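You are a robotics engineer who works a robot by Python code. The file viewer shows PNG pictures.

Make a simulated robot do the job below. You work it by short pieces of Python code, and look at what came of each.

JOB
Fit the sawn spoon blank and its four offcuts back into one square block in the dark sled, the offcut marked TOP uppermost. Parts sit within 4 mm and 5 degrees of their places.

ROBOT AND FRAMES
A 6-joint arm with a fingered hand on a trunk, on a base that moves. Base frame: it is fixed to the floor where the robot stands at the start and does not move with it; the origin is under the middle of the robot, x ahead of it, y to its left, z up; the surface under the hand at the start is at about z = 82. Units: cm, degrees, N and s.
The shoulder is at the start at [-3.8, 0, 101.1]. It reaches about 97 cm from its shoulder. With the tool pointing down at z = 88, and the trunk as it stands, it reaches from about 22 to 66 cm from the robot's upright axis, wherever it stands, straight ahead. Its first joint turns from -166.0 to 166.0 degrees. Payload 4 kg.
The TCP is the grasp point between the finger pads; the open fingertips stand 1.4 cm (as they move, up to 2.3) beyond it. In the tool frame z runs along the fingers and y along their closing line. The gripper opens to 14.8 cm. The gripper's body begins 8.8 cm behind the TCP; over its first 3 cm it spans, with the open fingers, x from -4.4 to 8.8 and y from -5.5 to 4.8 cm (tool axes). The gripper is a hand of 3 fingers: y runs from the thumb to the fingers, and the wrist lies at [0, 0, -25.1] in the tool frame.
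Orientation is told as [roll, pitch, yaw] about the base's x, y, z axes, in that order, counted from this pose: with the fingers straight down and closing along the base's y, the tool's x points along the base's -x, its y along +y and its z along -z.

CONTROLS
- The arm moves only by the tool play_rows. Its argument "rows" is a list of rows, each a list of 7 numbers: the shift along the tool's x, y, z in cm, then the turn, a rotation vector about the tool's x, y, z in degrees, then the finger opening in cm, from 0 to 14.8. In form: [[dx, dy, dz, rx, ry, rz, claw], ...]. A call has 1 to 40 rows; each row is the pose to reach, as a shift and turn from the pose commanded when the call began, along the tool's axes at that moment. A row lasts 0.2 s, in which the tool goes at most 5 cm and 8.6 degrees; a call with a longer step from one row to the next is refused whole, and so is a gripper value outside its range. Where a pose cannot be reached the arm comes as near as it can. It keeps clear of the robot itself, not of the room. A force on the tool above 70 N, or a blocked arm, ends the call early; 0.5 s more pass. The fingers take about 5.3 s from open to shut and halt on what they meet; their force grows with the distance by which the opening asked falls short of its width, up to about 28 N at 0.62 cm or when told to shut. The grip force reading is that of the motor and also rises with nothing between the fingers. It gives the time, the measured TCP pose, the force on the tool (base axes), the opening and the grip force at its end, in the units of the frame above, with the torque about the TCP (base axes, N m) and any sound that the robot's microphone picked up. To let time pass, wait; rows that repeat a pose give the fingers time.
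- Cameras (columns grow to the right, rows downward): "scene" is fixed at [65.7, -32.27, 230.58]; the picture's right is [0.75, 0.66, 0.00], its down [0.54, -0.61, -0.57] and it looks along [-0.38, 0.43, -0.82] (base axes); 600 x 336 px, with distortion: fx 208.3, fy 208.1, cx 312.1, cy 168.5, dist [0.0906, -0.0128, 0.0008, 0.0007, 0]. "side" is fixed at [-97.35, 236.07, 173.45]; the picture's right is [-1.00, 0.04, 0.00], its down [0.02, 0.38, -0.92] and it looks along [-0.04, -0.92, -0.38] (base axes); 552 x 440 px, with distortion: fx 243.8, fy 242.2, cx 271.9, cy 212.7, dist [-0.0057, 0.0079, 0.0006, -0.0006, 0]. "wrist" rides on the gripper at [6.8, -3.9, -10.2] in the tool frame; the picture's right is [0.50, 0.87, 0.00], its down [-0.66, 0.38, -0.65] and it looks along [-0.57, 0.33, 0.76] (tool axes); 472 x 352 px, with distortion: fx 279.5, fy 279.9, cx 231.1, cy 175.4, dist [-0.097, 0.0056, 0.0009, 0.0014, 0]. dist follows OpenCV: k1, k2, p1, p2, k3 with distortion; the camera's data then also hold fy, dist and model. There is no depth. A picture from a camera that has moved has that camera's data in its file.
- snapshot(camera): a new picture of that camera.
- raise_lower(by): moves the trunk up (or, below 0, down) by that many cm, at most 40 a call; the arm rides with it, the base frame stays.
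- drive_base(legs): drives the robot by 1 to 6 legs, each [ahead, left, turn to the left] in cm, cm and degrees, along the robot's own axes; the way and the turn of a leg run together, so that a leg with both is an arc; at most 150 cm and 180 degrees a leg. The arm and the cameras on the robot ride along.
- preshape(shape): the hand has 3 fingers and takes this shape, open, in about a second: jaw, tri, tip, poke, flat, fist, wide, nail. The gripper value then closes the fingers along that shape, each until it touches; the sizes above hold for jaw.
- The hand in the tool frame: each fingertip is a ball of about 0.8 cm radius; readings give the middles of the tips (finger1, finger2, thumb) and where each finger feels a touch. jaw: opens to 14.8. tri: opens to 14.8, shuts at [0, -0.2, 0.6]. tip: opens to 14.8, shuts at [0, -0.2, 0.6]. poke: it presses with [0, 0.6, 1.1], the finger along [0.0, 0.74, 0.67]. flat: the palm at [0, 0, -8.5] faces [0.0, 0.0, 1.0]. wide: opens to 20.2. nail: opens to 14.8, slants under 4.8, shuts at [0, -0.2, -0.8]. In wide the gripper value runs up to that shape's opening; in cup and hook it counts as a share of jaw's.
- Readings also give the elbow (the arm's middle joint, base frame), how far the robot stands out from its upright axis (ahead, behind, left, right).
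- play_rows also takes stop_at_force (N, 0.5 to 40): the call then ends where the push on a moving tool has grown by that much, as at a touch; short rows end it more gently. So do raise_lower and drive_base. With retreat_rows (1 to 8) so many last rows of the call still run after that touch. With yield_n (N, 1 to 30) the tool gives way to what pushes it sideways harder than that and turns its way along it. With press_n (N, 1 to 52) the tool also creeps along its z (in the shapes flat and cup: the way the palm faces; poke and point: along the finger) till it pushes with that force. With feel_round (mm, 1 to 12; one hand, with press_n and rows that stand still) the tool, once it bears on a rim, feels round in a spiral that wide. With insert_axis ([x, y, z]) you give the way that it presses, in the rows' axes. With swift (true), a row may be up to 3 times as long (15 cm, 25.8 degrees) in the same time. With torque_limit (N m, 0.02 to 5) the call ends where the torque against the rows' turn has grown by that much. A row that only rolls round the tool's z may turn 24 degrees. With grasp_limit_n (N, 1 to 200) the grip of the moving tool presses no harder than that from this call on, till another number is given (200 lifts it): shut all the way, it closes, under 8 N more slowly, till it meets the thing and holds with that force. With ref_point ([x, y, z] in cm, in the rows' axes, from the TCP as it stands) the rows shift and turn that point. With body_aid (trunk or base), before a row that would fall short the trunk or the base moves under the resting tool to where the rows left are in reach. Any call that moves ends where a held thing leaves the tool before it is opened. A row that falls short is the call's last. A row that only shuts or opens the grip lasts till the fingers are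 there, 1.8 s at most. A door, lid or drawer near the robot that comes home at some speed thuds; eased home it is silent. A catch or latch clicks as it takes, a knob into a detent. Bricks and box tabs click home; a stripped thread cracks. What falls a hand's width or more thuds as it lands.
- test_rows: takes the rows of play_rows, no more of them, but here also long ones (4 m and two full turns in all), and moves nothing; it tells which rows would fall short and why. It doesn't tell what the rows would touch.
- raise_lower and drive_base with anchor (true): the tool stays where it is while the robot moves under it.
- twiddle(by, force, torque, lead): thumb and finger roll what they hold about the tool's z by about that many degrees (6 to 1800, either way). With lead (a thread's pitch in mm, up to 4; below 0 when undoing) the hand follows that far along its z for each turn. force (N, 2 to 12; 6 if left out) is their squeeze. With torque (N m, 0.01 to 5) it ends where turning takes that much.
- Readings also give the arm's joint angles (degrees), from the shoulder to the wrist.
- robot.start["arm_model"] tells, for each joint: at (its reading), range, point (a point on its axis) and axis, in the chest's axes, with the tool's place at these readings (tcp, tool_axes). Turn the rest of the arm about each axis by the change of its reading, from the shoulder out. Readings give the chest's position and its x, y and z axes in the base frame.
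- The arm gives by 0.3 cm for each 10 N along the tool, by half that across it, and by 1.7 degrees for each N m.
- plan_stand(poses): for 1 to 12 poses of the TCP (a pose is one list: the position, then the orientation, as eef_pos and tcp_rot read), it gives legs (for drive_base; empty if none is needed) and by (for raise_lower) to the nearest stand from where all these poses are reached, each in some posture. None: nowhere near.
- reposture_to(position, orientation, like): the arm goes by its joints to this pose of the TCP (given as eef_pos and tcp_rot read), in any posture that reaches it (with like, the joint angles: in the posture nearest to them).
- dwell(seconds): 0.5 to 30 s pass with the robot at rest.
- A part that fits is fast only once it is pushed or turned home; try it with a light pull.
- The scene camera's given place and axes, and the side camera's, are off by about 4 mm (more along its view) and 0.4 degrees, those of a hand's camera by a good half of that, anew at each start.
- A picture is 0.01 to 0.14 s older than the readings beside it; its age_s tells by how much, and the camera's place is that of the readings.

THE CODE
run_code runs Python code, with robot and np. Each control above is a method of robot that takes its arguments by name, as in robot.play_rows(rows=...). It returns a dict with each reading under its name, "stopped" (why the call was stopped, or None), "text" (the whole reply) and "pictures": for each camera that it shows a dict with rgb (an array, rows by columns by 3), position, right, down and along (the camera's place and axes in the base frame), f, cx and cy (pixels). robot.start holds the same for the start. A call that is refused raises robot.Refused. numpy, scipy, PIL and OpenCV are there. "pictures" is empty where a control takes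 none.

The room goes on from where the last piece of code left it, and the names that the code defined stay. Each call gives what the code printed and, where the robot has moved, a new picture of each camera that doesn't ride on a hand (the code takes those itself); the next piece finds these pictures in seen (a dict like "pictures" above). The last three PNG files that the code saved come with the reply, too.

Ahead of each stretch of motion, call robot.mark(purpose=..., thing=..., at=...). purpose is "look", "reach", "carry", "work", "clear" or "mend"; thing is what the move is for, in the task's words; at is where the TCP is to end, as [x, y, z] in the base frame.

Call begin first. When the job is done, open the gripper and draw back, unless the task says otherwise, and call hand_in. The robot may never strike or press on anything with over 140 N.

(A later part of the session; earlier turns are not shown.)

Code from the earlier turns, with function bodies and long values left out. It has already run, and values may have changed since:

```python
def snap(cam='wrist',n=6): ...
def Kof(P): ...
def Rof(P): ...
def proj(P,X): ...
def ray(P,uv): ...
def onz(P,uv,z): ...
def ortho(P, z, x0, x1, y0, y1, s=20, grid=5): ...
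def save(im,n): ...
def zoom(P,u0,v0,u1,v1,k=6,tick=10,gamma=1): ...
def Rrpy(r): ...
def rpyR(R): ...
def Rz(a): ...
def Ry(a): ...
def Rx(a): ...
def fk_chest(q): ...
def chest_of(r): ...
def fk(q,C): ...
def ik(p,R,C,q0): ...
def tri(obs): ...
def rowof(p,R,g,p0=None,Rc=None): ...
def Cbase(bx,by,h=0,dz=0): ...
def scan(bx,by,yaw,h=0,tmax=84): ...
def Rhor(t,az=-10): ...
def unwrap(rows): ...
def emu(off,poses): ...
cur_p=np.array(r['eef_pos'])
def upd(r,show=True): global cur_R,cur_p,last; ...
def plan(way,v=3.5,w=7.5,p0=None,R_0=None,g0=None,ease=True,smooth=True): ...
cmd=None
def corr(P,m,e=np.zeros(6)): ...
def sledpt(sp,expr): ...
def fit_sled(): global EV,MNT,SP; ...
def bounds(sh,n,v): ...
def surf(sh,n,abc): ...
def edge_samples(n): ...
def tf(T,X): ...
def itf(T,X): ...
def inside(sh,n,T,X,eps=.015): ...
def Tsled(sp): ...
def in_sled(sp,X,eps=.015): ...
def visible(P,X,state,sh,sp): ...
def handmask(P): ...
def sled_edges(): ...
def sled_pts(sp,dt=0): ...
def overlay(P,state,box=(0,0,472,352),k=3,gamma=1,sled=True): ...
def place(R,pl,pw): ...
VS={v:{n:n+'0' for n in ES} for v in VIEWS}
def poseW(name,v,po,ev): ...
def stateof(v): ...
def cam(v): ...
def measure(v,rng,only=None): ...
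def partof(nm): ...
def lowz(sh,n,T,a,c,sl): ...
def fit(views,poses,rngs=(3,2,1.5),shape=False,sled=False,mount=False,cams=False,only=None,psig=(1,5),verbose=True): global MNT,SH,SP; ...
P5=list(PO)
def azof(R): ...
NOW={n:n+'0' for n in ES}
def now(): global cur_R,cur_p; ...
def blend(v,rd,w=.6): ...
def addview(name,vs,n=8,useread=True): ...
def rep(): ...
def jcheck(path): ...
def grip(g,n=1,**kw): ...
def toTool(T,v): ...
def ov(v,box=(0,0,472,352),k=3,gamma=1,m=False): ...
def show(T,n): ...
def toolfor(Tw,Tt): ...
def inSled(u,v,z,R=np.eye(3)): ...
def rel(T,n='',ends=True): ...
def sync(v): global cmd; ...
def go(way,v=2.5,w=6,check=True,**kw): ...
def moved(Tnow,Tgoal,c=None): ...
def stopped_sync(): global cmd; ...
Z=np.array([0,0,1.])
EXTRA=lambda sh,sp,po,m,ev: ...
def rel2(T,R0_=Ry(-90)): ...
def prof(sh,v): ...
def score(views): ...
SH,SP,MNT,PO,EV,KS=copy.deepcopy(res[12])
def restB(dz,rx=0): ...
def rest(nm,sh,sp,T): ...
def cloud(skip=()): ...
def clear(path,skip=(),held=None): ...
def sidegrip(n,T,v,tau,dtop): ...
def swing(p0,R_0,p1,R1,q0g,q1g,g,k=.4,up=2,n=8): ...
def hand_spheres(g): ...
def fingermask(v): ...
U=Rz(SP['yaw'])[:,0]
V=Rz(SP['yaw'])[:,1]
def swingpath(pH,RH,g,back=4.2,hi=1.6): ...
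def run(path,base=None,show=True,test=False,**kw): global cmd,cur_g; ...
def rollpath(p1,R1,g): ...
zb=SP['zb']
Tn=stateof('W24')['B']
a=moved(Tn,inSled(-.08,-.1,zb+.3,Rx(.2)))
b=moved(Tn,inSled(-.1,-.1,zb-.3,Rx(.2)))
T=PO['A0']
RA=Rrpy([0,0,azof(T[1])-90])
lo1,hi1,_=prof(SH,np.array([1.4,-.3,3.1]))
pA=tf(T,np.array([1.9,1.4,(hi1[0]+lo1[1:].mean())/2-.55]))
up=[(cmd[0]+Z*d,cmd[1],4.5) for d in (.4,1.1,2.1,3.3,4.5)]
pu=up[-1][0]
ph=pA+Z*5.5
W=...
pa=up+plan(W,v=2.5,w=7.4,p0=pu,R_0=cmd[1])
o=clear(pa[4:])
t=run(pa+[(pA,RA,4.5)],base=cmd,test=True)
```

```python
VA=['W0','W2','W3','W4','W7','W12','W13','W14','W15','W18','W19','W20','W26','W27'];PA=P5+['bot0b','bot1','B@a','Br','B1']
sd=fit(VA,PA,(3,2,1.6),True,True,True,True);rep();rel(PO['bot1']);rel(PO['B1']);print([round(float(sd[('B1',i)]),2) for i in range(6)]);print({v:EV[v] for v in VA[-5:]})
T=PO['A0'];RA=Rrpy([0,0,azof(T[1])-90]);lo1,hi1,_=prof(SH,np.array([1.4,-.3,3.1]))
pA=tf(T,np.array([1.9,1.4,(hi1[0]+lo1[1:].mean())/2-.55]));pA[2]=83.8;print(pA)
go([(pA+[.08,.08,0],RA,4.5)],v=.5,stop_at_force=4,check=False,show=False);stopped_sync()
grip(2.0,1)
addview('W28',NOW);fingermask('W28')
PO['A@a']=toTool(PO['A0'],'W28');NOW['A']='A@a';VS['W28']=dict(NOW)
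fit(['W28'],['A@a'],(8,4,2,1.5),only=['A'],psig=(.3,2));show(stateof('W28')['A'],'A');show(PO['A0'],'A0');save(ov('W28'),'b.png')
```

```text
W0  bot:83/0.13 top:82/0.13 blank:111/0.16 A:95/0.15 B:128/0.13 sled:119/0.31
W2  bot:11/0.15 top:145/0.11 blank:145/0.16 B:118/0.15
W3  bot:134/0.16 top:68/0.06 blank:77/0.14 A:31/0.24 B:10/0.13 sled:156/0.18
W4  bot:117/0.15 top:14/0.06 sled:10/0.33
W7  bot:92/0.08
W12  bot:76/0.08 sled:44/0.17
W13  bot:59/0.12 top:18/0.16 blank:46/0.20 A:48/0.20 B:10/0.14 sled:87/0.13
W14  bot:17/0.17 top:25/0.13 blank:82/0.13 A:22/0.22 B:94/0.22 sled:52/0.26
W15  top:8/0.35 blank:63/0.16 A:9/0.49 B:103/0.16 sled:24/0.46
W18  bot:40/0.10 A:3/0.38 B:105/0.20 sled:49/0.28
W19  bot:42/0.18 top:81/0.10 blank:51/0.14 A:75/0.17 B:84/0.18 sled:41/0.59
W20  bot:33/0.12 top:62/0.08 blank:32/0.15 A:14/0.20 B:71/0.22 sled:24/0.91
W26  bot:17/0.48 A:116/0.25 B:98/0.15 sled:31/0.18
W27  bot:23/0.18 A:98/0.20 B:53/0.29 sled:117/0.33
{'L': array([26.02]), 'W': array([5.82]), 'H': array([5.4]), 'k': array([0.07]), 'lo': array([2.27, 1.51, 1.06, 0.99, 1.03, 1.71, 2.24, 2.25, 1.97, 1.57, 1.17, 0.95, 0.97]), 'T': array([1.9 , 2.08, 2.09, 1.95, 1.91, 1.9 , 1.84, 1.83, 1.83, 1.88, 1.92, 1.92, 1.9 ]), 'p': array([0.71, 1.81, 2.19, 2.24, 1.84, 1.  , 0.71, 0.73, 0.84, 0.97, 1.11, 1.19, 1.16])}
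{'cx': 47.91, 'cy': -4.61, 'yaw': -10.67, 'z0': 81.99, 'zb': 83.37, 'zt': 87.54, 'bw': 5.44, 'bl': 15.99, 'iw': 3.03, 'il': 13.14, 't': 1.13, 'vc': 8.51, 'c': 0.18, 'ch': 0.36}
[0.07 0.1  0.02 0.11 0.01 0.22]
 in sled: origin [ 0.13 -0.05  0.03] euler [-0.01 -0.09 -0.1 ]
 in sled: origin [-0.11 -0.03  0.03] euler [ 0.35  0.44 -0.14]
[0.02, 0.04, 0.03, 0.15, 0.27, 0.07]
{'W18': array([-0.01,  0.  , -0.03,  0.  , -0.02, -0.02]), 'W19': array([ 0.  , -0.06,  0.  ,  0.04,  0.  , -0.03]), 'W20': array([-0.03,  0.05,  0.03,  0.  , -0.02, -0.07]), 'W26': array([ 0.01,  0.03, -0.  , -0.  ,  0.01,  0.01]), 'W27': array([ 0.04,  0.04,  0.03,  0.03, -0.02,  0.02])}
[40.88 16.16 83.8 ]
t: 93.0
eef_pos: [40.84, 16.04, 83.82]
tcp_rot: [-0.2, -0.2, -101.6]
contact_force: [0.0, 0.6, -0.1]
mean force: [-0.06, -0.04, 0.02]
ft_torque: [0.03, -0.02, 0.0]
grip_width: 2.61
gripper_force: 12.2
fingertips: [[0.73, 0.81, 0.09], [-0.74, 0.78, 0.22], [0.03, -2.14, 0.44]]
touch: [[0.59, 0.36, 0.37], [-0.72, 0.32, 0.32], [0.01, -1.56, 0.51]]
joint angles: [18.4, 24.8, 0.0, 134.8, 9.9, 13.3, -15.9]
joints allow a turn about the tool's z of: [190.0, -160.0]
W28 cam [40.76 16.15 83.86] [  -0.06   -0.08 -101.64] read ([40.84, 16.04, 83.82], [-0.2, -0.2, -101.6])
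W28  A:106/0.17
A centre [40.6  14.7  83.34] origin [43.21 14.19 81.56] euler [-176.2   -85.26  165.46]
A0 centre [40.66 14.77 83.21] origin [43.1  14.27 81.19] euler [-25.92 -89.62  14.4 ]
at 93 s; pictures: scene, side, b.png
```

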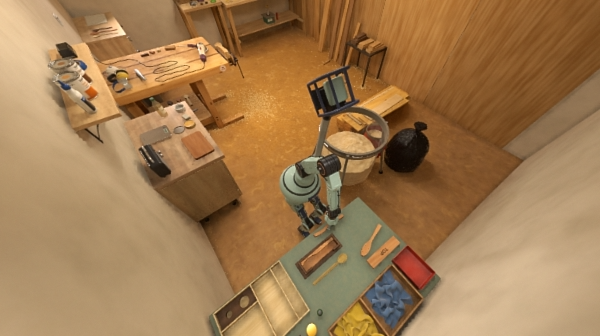

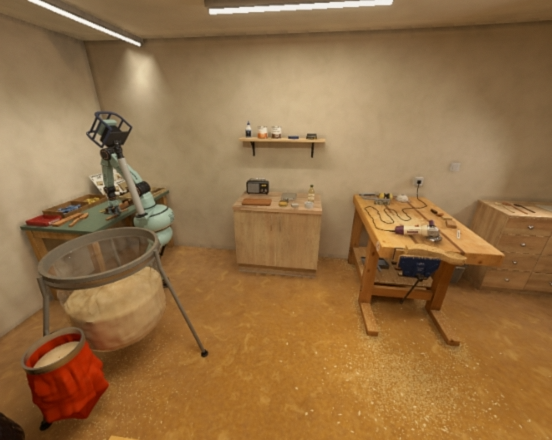

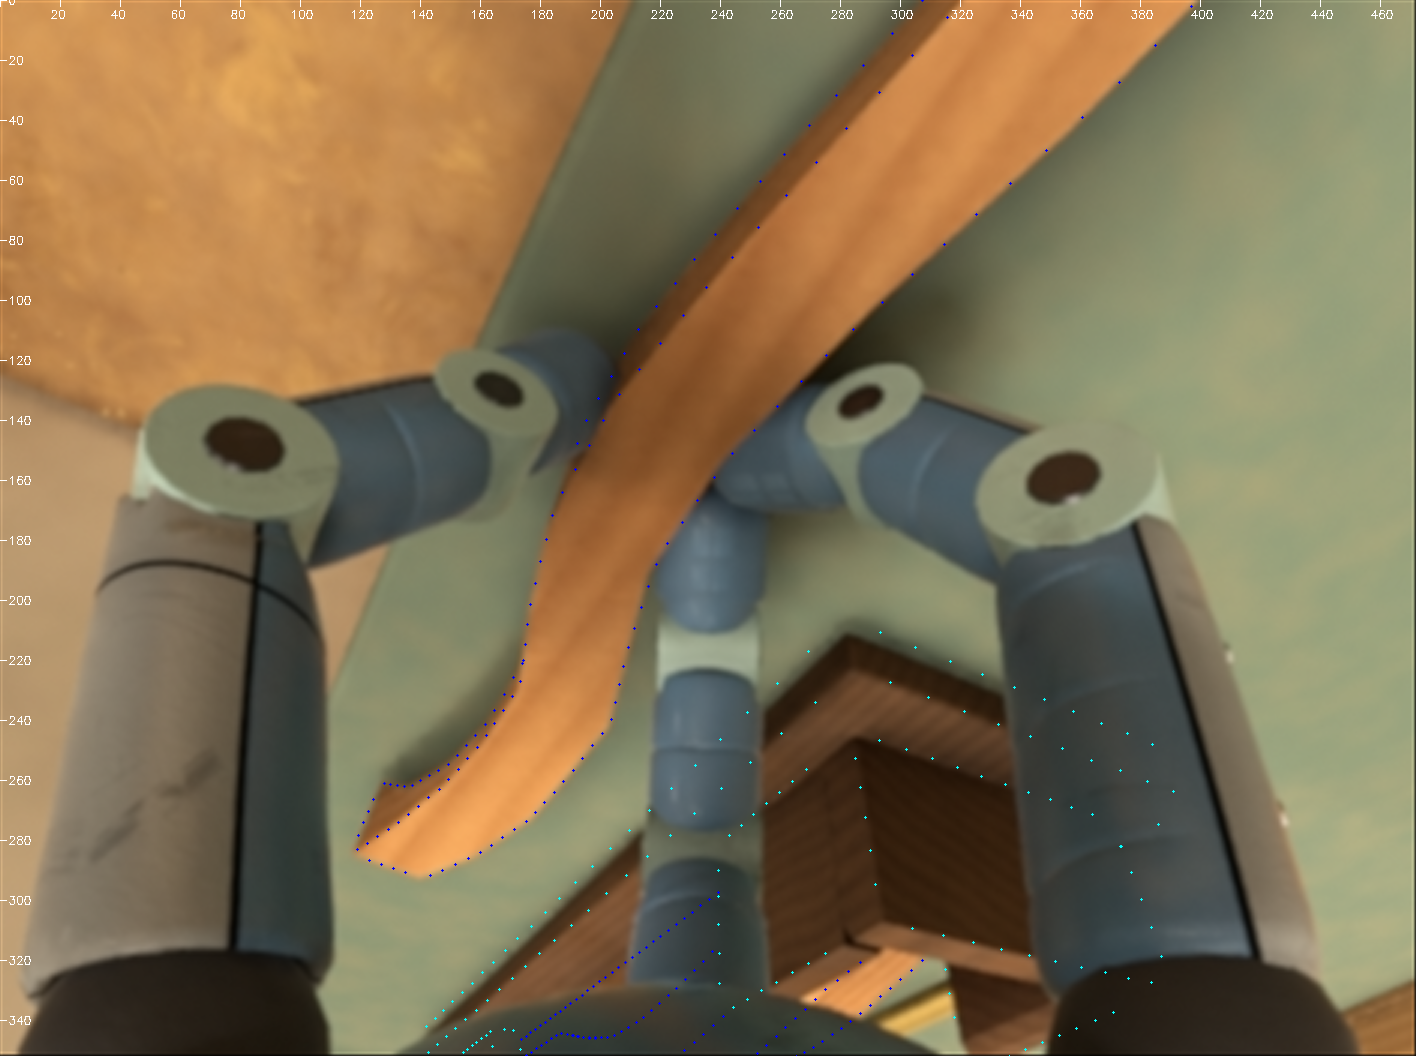

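```python
def restA(dz): return inSled(-1.03,-.8,SP['zt']-1.005+dz,Rz(3.45)@Rx(-1.0)@Ry(-90))
T=restA(0)
for b in (0,.5,.71,1): print(b,itf(Tsled(SP),tf(T,surf(SH,'A',np.array([[0,b,0],[0,b,1.]])))).round(2).tolist())
sync('W28')
p1,R1=toolfor(restA(1.2),PO['A@a']);print(p1,rpyR(R1))
pa=plan([(cmd[0]+[0,0,4],cmd[1],2),(cmd[0]+[.5,-3,7.8],cmd[1],2),(p1+[-.3,3,1.3],R1,2),(p1,R1,2)],v=1.8,w=5,p0=cmd[0],R_0=cmd[1])
jcheck(pa);o=clear(pa,held='A@a');t=run(pa,base=cmd,test=True);print(t)
if t.startswith('every') and min(o['held-sled'])>1:
    robot.mark(purpose='carry',thing='far side offcut',at=(p1-[0,0,1.2]).tolist())
    run(pa,base=cmd)
    PO['A@b']=PO['A@a'];NOW['A']='A@b'
    addview('W29',NOW);fingermask('W29')
    fit(['W29'],['A@b'],(5,3,2,1.5),cams=True,psig=(.2,1.5));rel2(stateof('W29')['A']);rel2(restA(1.2));save(ov('W29',gamma=.9),'a.png')
```

```text
0 [[-2.51, -13.91, 87.55], [-4.41, -14.02, 87.55]]
0.5 [[-3.26, -0.92, 87.32], [-5.1, -1.03, 87.32]]
0.71 [[-3.12, 4.56, 87.42], [-4.97, 4.45, 87.42]]
1 [[-2.78, 12.15, 87.54], [-4.67, 12.03, 87.54]]
[44.44 -3.47 90.21] [ -4.86  -0.91 -98.09]
joints min [ 18.  14.   0. 106.   2.  13. -32.] max [ 39.  30.   0. 135.  10.  41. -13.] step [2.4 3.  0.  3.4 1.3 3.7 2.1] rows 15
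bot min 3.06 at 14 end 3.06
top min 27.54 at 10 end 28.20
blank min 21.61 at 0 end 24.51
B min 1.20 at 14 end 1.20
sled min 2.69 at 10 end 5.35
table min 1.27 at 0 end 6.70
held-bot min 2.94 at 14 end 2.94
held-top min 26.36 at 14 end 26.36
held-blank min 21.19 at 10 end 21.67
held-B min 1.08 at 14 end 1.08
held-sled min 1.22 at 14 end 1.22
held-table min 0.84 at 0 end 6.50
every row is in reach
t: 96.5
eef_pos: [44.52, -3.33, 89.98]
tcp_rot: [-5.1, -0.9, -98.2]
contact_force: [1.4, -0.4, -2.1]
ft_torque: [0.01, -0.01, 0.01]
grip_width: 2.52
gripper_force: 12.1
fingertips: [[0.73, 0.81, 0.09], [-0.82, 0.8, 0.26], [0.03, -2.14, 0.44]]
touch: [[0.6, 0.21, 0.41], [-0.64, 0.41, 0.37], [0.02, -1.46, 0.53]]
joint angles: [39.0, 29.9, 0.0, 106.4, 2.5, 41.5, -32.1]
joints allow a turn about the tool's z of: [200.0, -140.0]
W29 cam [44.28 -3.39 90.11] [ -5.    -0.8  -98.25] read ([44.52, -3.33, 89.98], [-5.1, -0.9, -98.2])
W29  bot:26/0.10 A:93/0.21 B:10/0.14 sled:44/0.33
origin [-1.07 -0.64 87.67] euler [-0.77 -0.31  3.34]
origin [-1.03 -0.8  87.74] euler [-1.    0.    3.45]
at 96 s; pictures: scene, side, a.png
```

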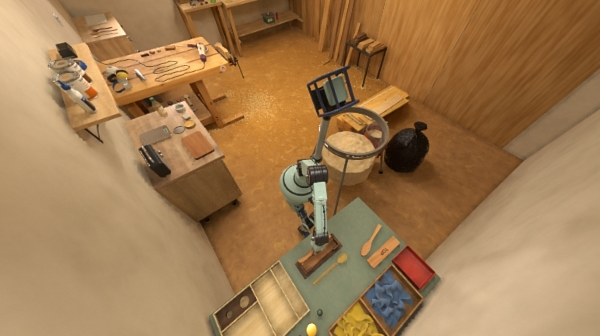

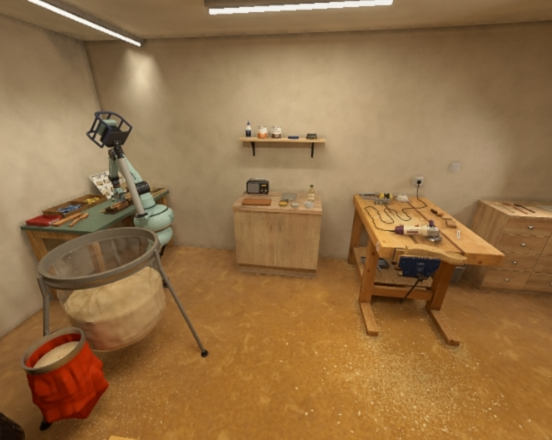

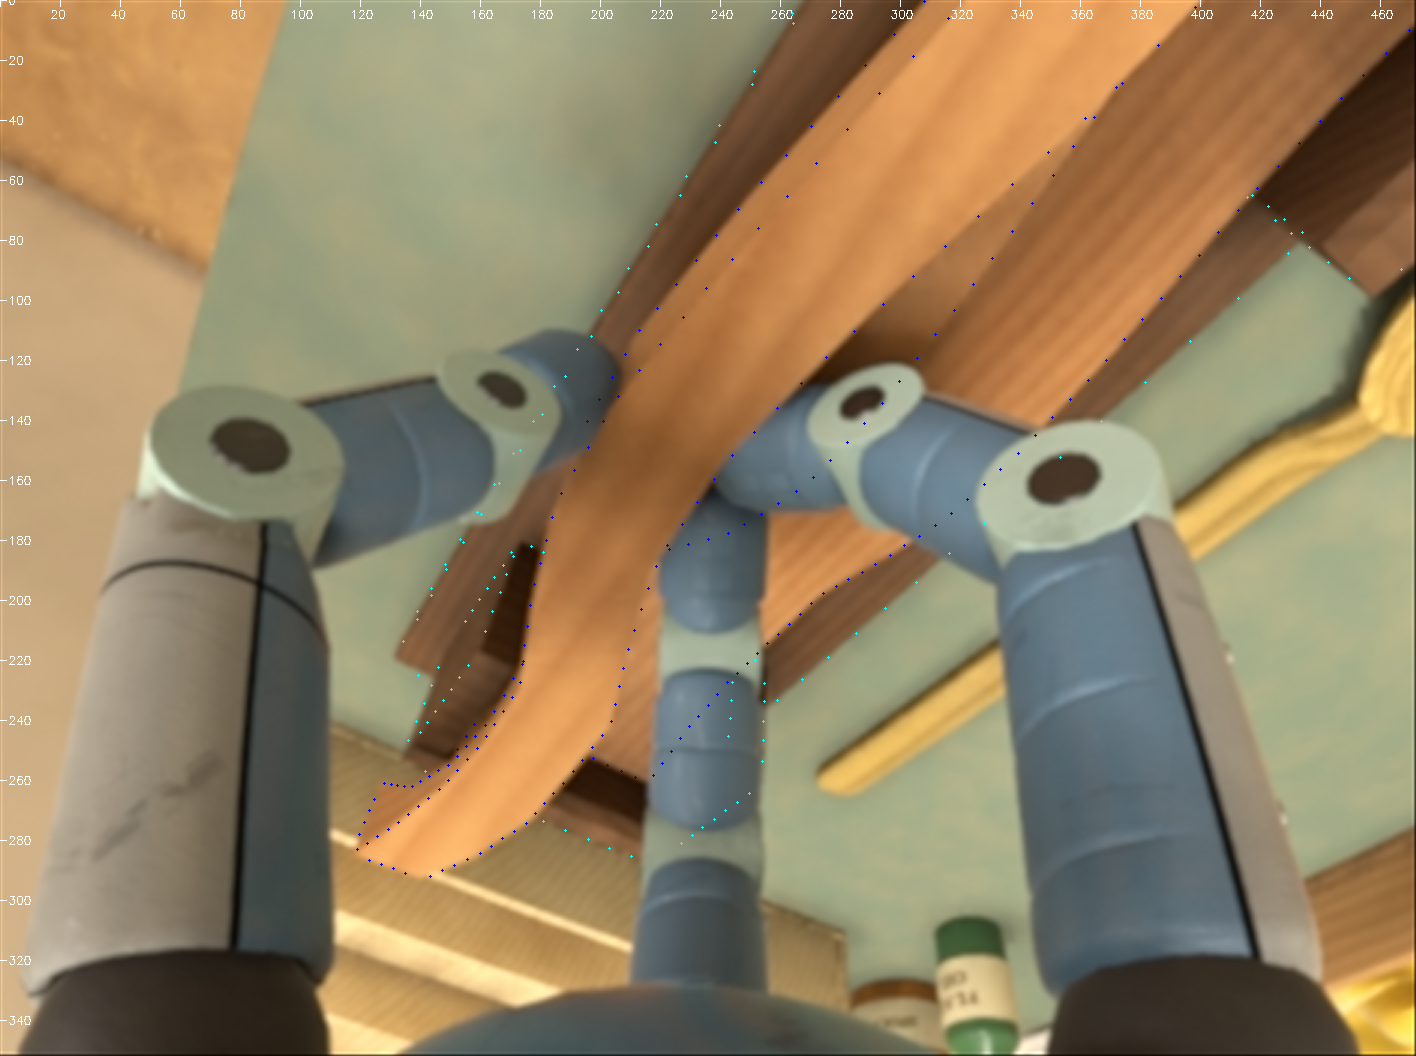

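```python
Tn=stateof('W29')['A']
off=U*.08+V*.05
a=moved(Tn,restA(.45));b=moved(Tn,restA(-.35));a=(a[0]+off,a[1]);b=(b[0]+off,b[1])
pa=plan([(*a,2)],v=.35,p0=cmd[0],R_0=cmd[1],ease=False)+plan([(*b,2)],v=.12,p0=a[0],R_0=a[1],ease=False)
run(pa,base=cmd,stop_at_force=2.5);stopped_sync()
PO['A@c']=PO['A@b'];NOW['A']='A@c'
addview('W30',NOW);fingermask('W30')
fit(['W30'],['A@c'],(5,3,2,1.5),cams=True,psig=(.2,1.5));T=stateof('W30')['A'];rel2(T);rel2(restA(0));save(ov('W30',gamma=.8),'a.png')
for b in (0,.5,.71,1): print(b,itf(Tsled(SP),tf(T,surf(SH,'A',np.array([[0,b,0],[0,b,1.]])))).round(2).tolist())
```

```text
STOPPED stopped in row 8: the force on the tool changed by as much as was asked; the commanded pose now lies on the row's line, as far along as the tool got
t: 98.6
eef_pos: [44.61, -3.43, 89.07]
tcp_rot: [-5.1, -1.1, -97.9]
contact_force: [0.0, -0.2, 0.8]
ft_torque: [-0.02, 0.02, -0.01]
grip_width: 2.43
gripper_force: 11.9
fingertips: [[0.54, 0.81, 0.18], [-0.81, 0.81, 0.19], [0.03, -2.14, 0.44]]
touch: [[0.63, 0.36, 0.44], [-0.7, 0.3, 0.45], [0.0, -1.64, 0.45]]
joint angles: [38.7, 31.3, 0.0, 106.0, 1.9, 40.5, -31.9]
joints allow a turn about the tool's z of: [200.0, -140.0]
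stopped in row 8: the force on the tool changed by as much as was asked; the commanded pose now lies on the row's line, as far along as the tool got
W30 cam [44.47 -3.65 89.03] [ -5.27  -1.16 -97.9 ] read ([44.61, -3.43, 89.07], [-5.1, -1.1, -97.9])
W30  bot:26/0.16 A:95/0.20 B:13/0.17 sled:46/0.21
origin [-0.95 -0.79 86.61] euler [-0.93 -0.16  3.33]
origin [-1.03 -0.8  86.54] euler [-1.    0.    3.45]
0 [[-2.47, -13.9, 87.6], [-4.37, -14.01, 87.59]]
0.5 [[-3.19, -0.91, 87.39], [-5.02, -1.02, 87.39]]
0.71 [[-3.04, 4.57, 87.5], [-4.89, 4.46, 87.49]]
1 [[-2.68, 12.15, 87.63], [-4.58, 12.04, 87.63]]
at 99 s; pictures: scene, side, a.png
```

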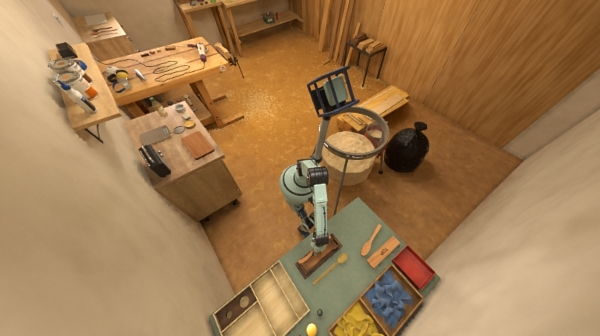

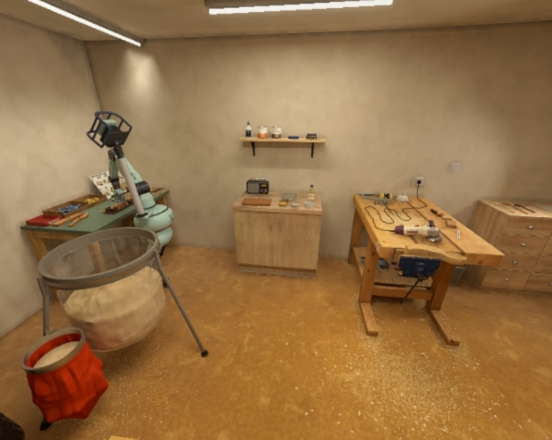

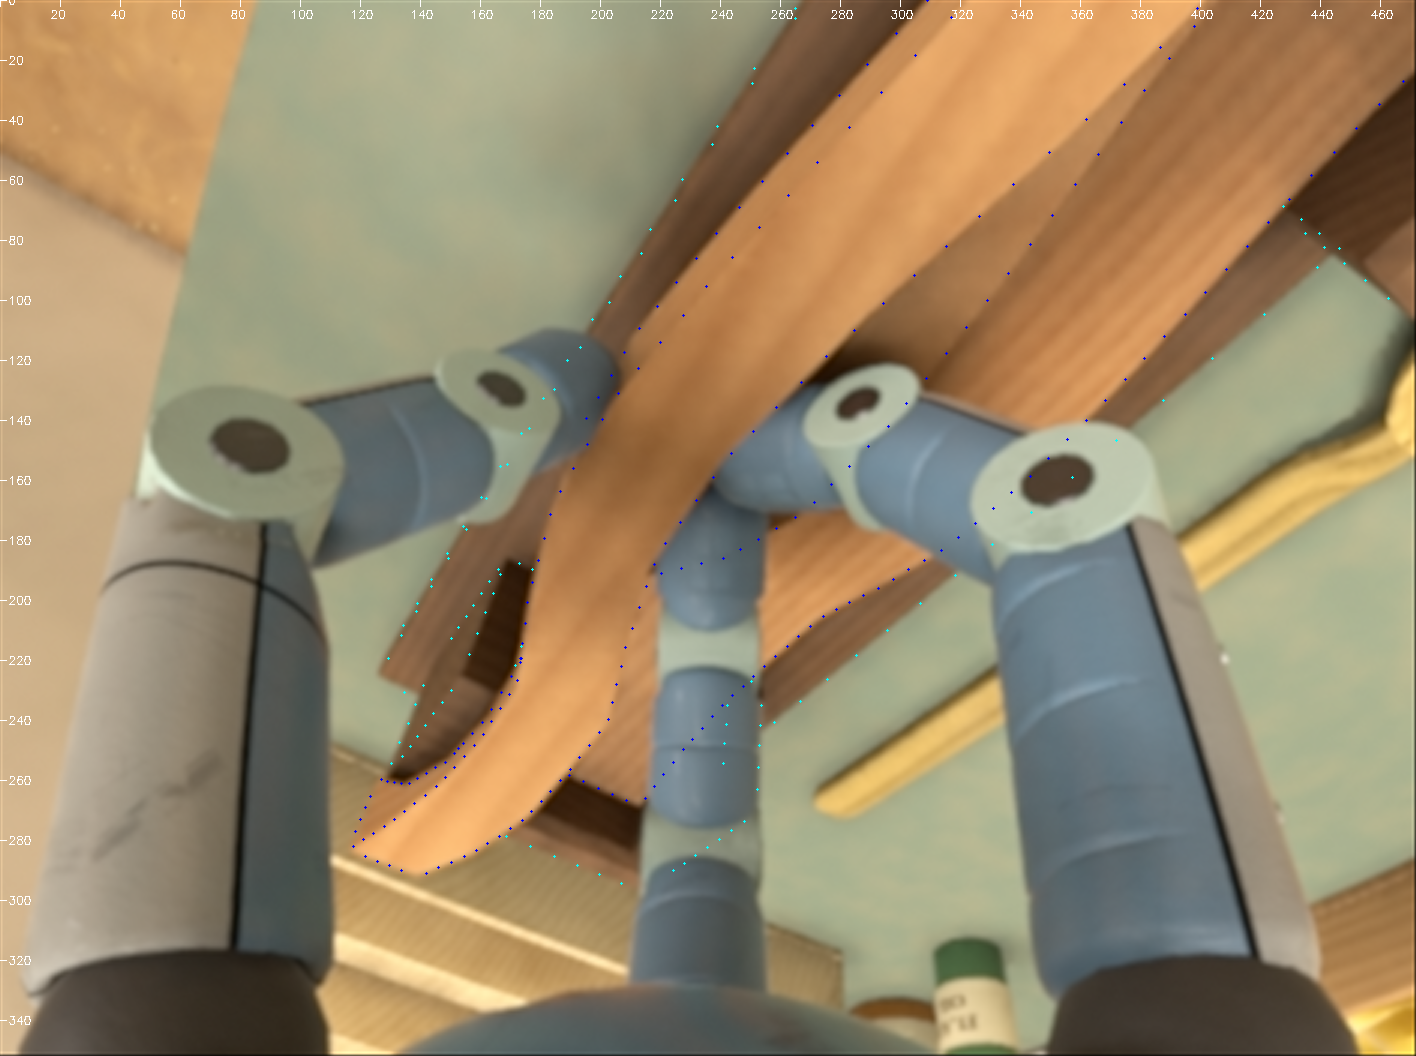

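```python
robot.mark(purpose='clear',thing='far side offcut',at=(cur_p+[0,0,4]).tolist())
sync('W30');grip(4.4,1)
PO['Ar']=stateof('W30')['A'];NOW['A']='Ar'
addview('W31',NOW);fingermask('W31')
fit(['W31'],['Ar'],(8,5,3,2,1.5),cams=True,psig=(.3,2));rel2(PO['Ar']);save(ov('W31',gamma=.9),'a.png')
def sidegrip(n,T,v,tau,dtop,daz=0,yc=-.58):
    u0,u1,w0,w1=bounds(SH,n,np.array(v));c=tf(T,np.array([(u0+u1)/2,v,w1-dtop]))
    R=Rhor(90-tau,azof(T[1])+daz);return c-R@np.array([0,yc,.5]),R
pH,RH=sidegrip('A',PO['Ar'],5.5,8,.8,-6,-.52);print(pH,itf(Tsled(SP),pH))
clear([(pH-RH[:,2]*d,RH,4.4) for d in np.linspace(3,0,9)]);
sync('W31')
pa=swingpath(pH,RH,4.4);Q=jcheck(pa);o=clear(pa[4:]);print(run(pa+[(pH,RH,4.4)],base=cmd,test=True))
```

```text
t: 99.9
eef_pos: [44.6, -3.44, 89.09]
tcp_rot: [-5.1, -1.1, -97.9]
contact_force: [-0.5, -1.1, 1.0]
mean force: [0.09, -0.16, 0.49]
ft_torque: [-0.02, -0.02, 0.01]
grip_width: 4.47
gripper_force: 0.0
fingertips: [[2.42, 1.51, 0.5], [-2.46, 1.5, 0.62], [-0.01, -2.94, 0.62]]
touch: [[2.17, 1.8, 1.42], -, -]
joint angles: [38.7, 31.3, 0.0, 106.0, 1.9, 40.5, -31.9]
joints allow a turn about the tool's z of: [200.0, -140.0]
W31 cam [44.46 -3.66 89.05] [ -5.27  -1.14 -97.91] read ([44.6, -3.44, 89.09], [-5.1, -1.1, -97.9])
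W31  bot:32/0.16 A:103/0.24 B:15/0.21 sled:55/0.21
origin [-0.98 -0.84 86.56] euler [-1.04 -0.15  3.42]
[44.15  0.72 87.95] [-4.69  4.54 87.95]
bot min 0.97 at 8 end 0.97
top min 28.54 at 8 end 28.54
blank min 24.34 at 8 end 24.34
A min 0.12 at 6 end 0.21
B min 0.42 at 8 end 0.42
sled min 0.59 at 8 end 0.59
table min 2.52 at 8 end 2.52
joints min [ 39.  27.   0. 102.   2.  40. -32.] max [ 69.  60.   0. 147. 128. 107. -15.] step [2.  1.6 0.  2.9 8.  4.8 1.5] rows 33
bot min 5.62 at 27 end 5.66
top min 28.59 at 0 end 32.33
blank min 25.00 at 0 end 27.81
A min 1.92 at 25 end 2.66
B min 4.50 at 3 end 4.83
sled min 3.81 at 28 end 3.81
table min 4.71 at 28 end 4.71
every row is in reach
at 100 s; pictures: scene, side, a.png
```

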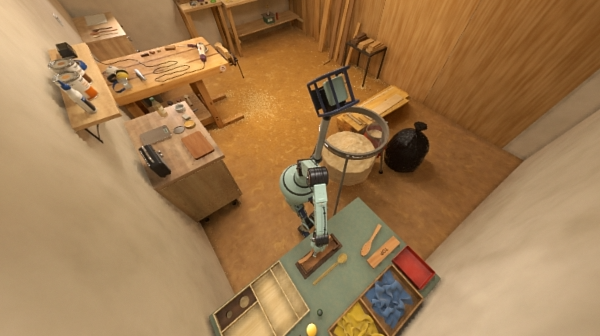

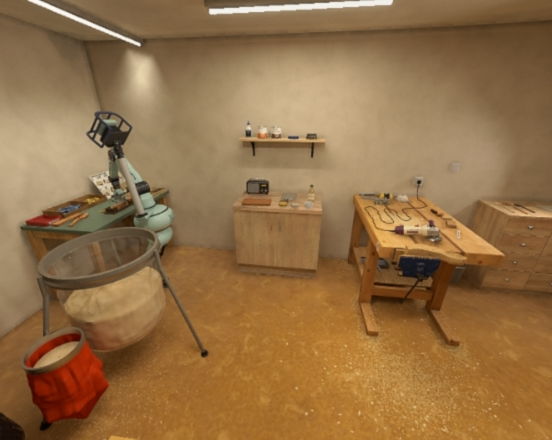

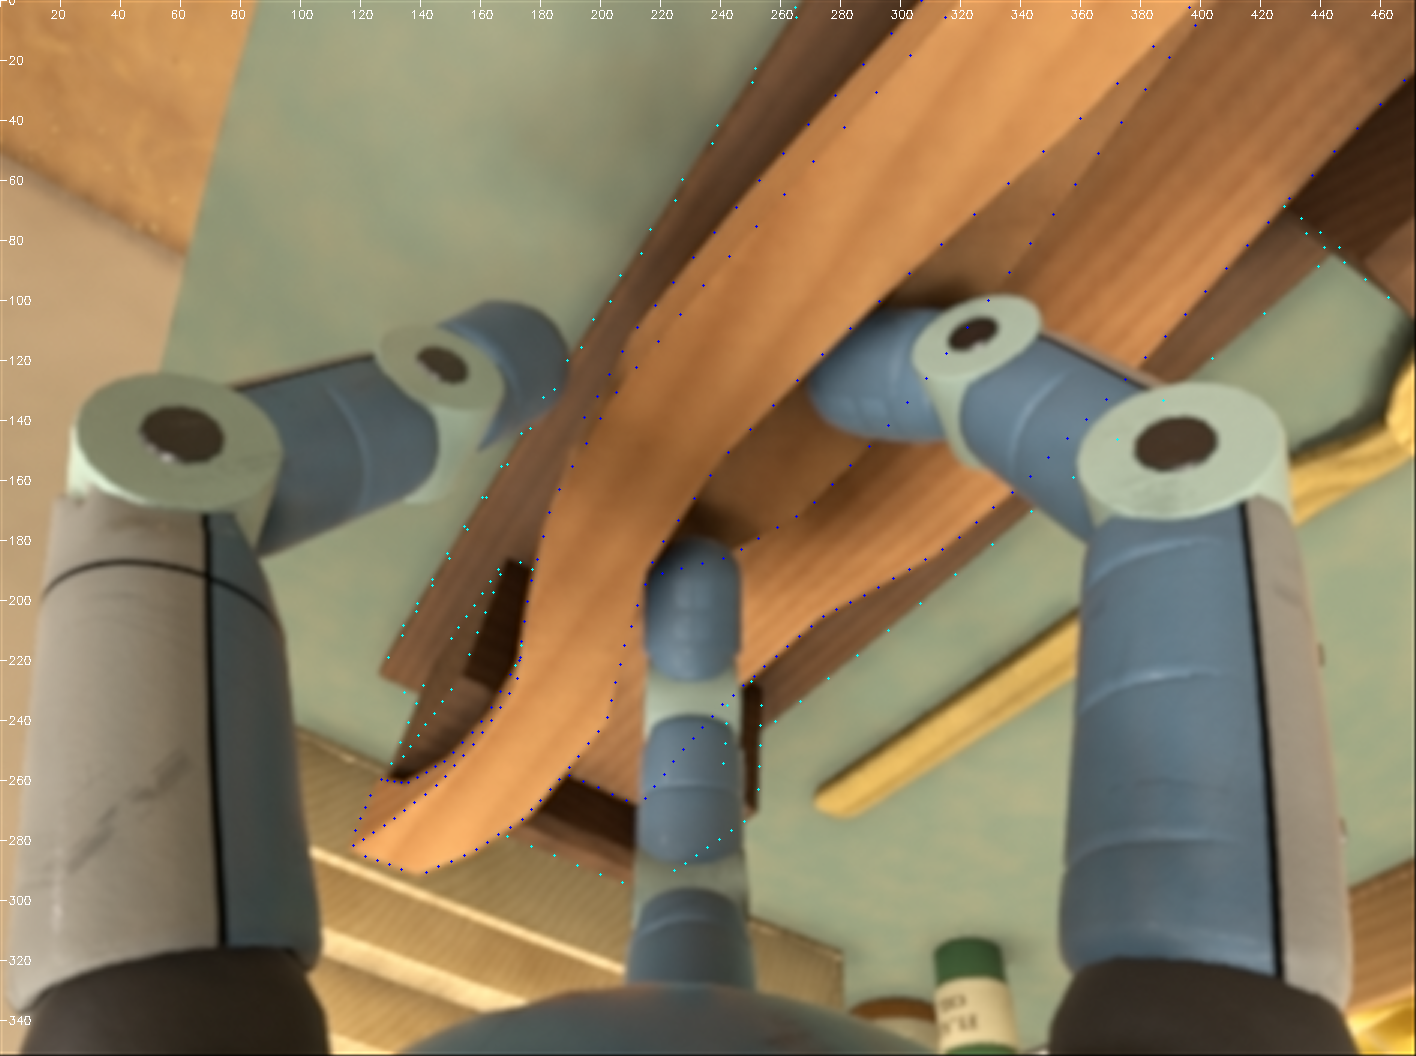

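```python
pH,RH=sidegrip('A',PO['Ar'],5.5,7,.8,-4.5,-.52)
clear([(pH-Z*.3-RH[:,2]*d,RH,4.4) for d in np.linspace(3,0,9)]);
pa=swingpath(pH,RH,4.4,back=3.9,hi=.5);Q=jcheck(pa);o=clear(pa[4:]);t=run(pa+[(pH,RH,4.4)],base=cmd,test=True);print(t)
if t.startswith('every') and Q[:,3].max()<145.5 and min(o['A'])>1.2:
    robot.mark(purpose='reach',thing='far side offcut',at=pH.tolist())
    run(pa,base=cmd);print(cmd[0],rpyR(cmd[1]))
    addview('W32',NOW);fingermask('W32');fit(['W31','W32'],['Ar'],(5,3,2),cams=True,psig=(.3,2));rel2(PO['Ar']);save(ov('W32',gamma=.8),'a.png')
```

```text
bot min 0.79 at 8 end 0.79
top min 28.56 at 8 end 28.56
blank min 24.36 at 8 end 24.36
A min 0.43 at 6 end 0.51
B min 0.45 at 8 end 0.45
sled min 0.60 at 8 end 0.60
table min 2.06 at 8 end 2.06
joints min [ 39.  27.   0. 101.   2.  40. -32.] max [ 69.  63.   0. 144. 126. 107. -16.] step [1.9 1.7 0.  2.8 7.8 4.8 1.5] rows 33
bot min 4.77 at 26 end 4.85
top min 28.59 at 0 end 32.03
blank min 25.00 at 0 end 27.53
A min 1.43 at 24 end 2.26
B min 3.85 at 25 end 4.35
sled min 3.48 at 27 end 3.51
table min 3.41 at 28 end 3.41
every row is in reach
t: 106.9
eef_pos: [40.21, 1.67, 88.92]
tcp_rot: [-82.7, 0.1, 78.6]
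contact_force: [-0.5, -0.5, 0.2]
ft_torque: [0.02, 0.01, 0.0]
grip_width: 4.42
gripper_force: 0.0
fingertips: [[2.55, 1.54, 0.67], [-2.46, 1.5, 0.62], [-0.01, -2.94, 0.62]]
joint angles: [62.9, 62.4, 0.0, 143.9, 125.7, 106.5, -19.6]
joints allow a turn about the tool's z of: [190.0, -150.0]
[40.36  1.49 88.91] [-83.    -0.    78.25]
W32 cam [40.24  1.42 89.06] [-82.63   0.19  78.52] read ([40.21, 1.67, 88.92], [-82.7, 0.1, 78.6])
W31  bot:32/0.18 A:102/0.25 B:16/0.23 sled:56/0.23
W32  bot:19/0.10 top:46/0.08 blank:61/0.21 A:72/0.14 B:14/0.18 sled:43/0.36
origin [-0.97 -0.82 86.59] euler [-1.06 -0.36  3.43]
at 107 s; pictures: scene, side, a.png
```

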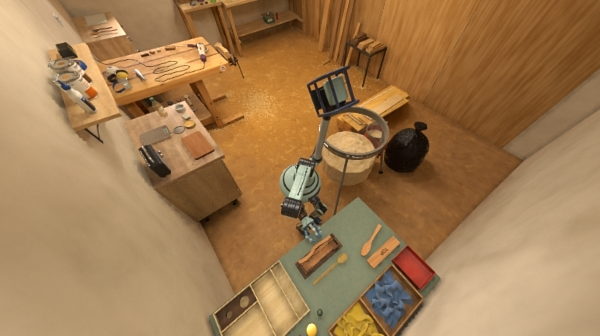

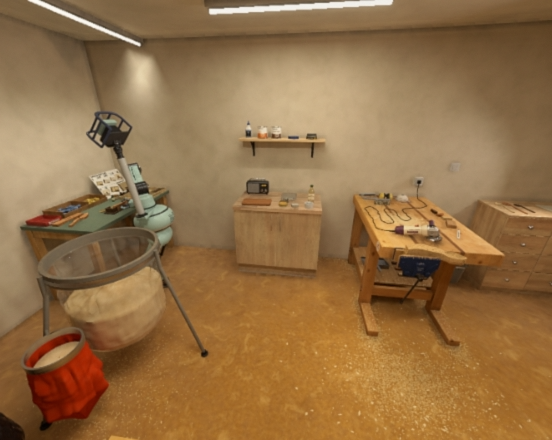

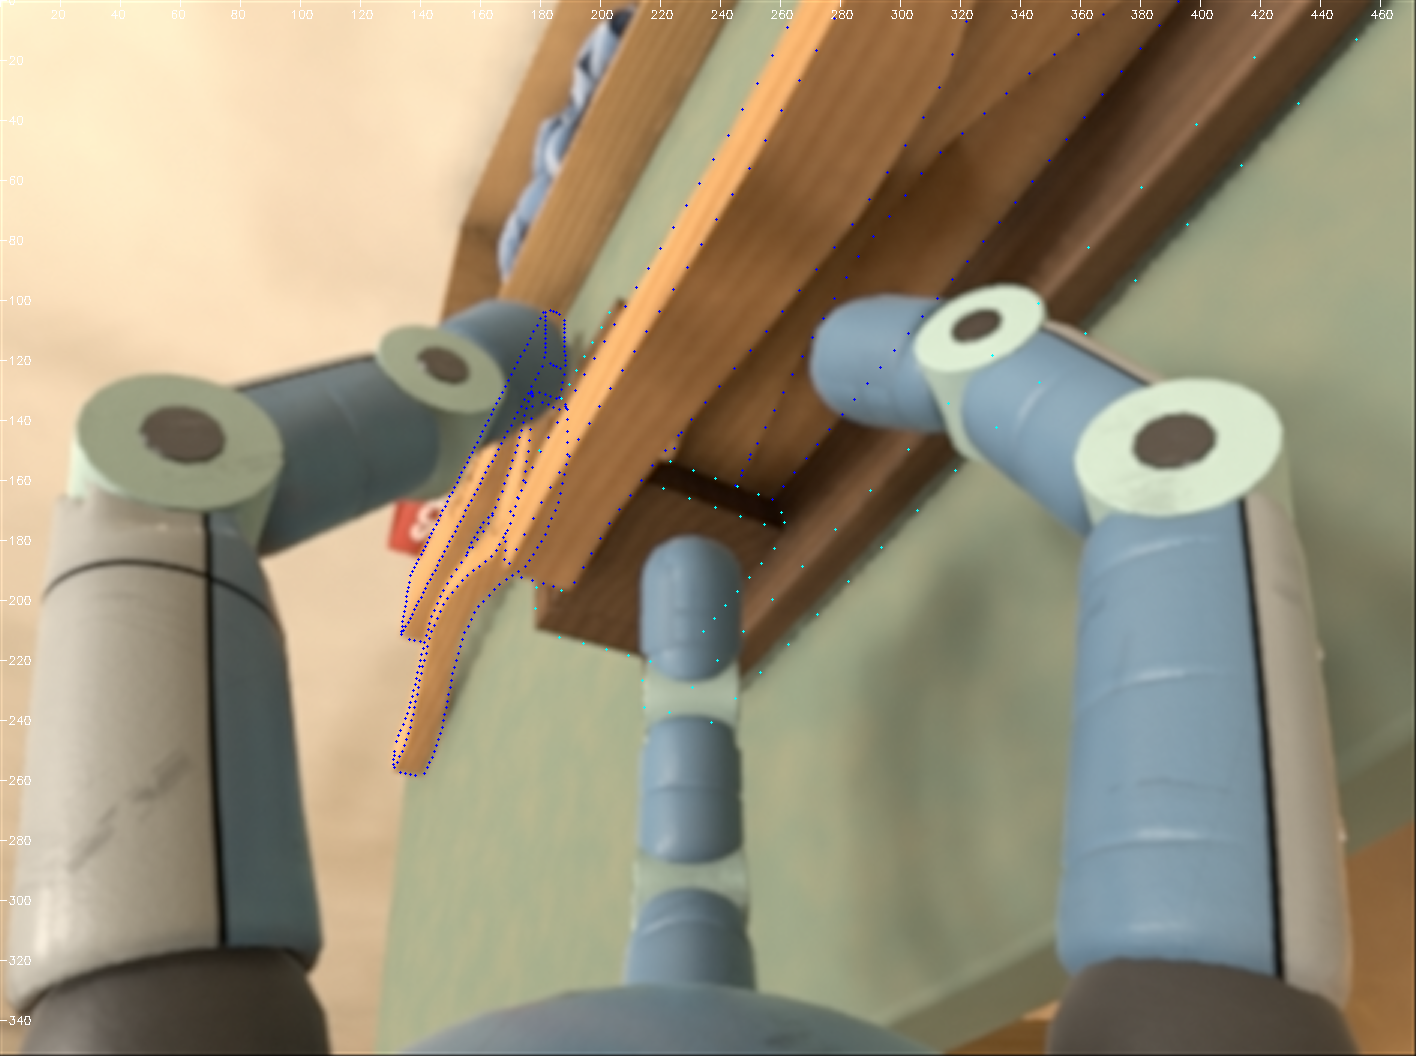

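```python
pH,RH=sidegrip('A',PO['Ar'],5.5,7,.85,-4.5,-.52)
go([(pH-Z*.3-RH[:,2]*2.6,RH,4.4),(pH-Z*.3-RH[:,2]*.5,RH,4.4),(pH-Z*.05,RH,4.4)],v=.45,stop_at_force=3,check=False);stopped_sync();print(cmd[0])
addview('W33',NOW);fingermask('W33');fit(['W33'],[],(5,3,2),cams=True);print(EV['W33']);save(ov('W33',gamma=.8),'a.png')
Tt=toTool(PO['Ar'],'W33')
for b in (16.8/26,18.5/26,20.2/26): print(tf(Tt,surf(SH,'A',np.array([[0,b,1],[0,b,0.],[1,b,1],[1,b,0]]))).round(2).tolist())
```

```text
t: 109.3
eef_pos: [44.22, 0.83, 87.87]
tcp_rot: [-82.8, 0.0, 78.2]
contact_force: [0.5, -0.8, 0.4]
ft_torque: [0.01, 0.01, 0.02]
grip_width: 4.42
gripper_force: 0.0
fingertips: [[2.55, 1.54, 0.67], [-2.46, 1.5, 0.62], [-0.01, -2.94, 0.62]]
joint angles: [55.7, 61.9, 0.0, 139.6, 134.1, 105.8, -13.5]
joints allow a turn about the tool's z of: [180.0, -150.0]
[44.2   0.72 87.91]
W33 cam [44.18  0.63 87.82] [-82.9   -0.04  78.25] read ([44.22, 0.83, 87.87], [-82.8, 0.0, 78.2])
W33  bot:19/0.24 top:61/0.09 blank:44/0.17 A:64/0.19 B:14/0.30 sled:29/0.67
[-0.01  0.07  0.07 -0.06 -0.02 -0.06]
[[1.83, 0.52, -0.34], [1.68, 0.28, 1.47], [1.79, -1.49, -0.6], [1.65, -1.73, 1.2]]
[[0.11, 0.43, -0.22], [-0.04, 0.19, 1.61], [0.08, -1.48, -0.48], [-0.07, -1.72, 1.35]]
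[[-1.61, 0.34, -0.09], [-1.76, 0.09, 1.78], [-1.64, -1.47, -0.33], [-1.79, -1.71, 1.54]]
at 109 s; pictures: scene, side, a.png
```

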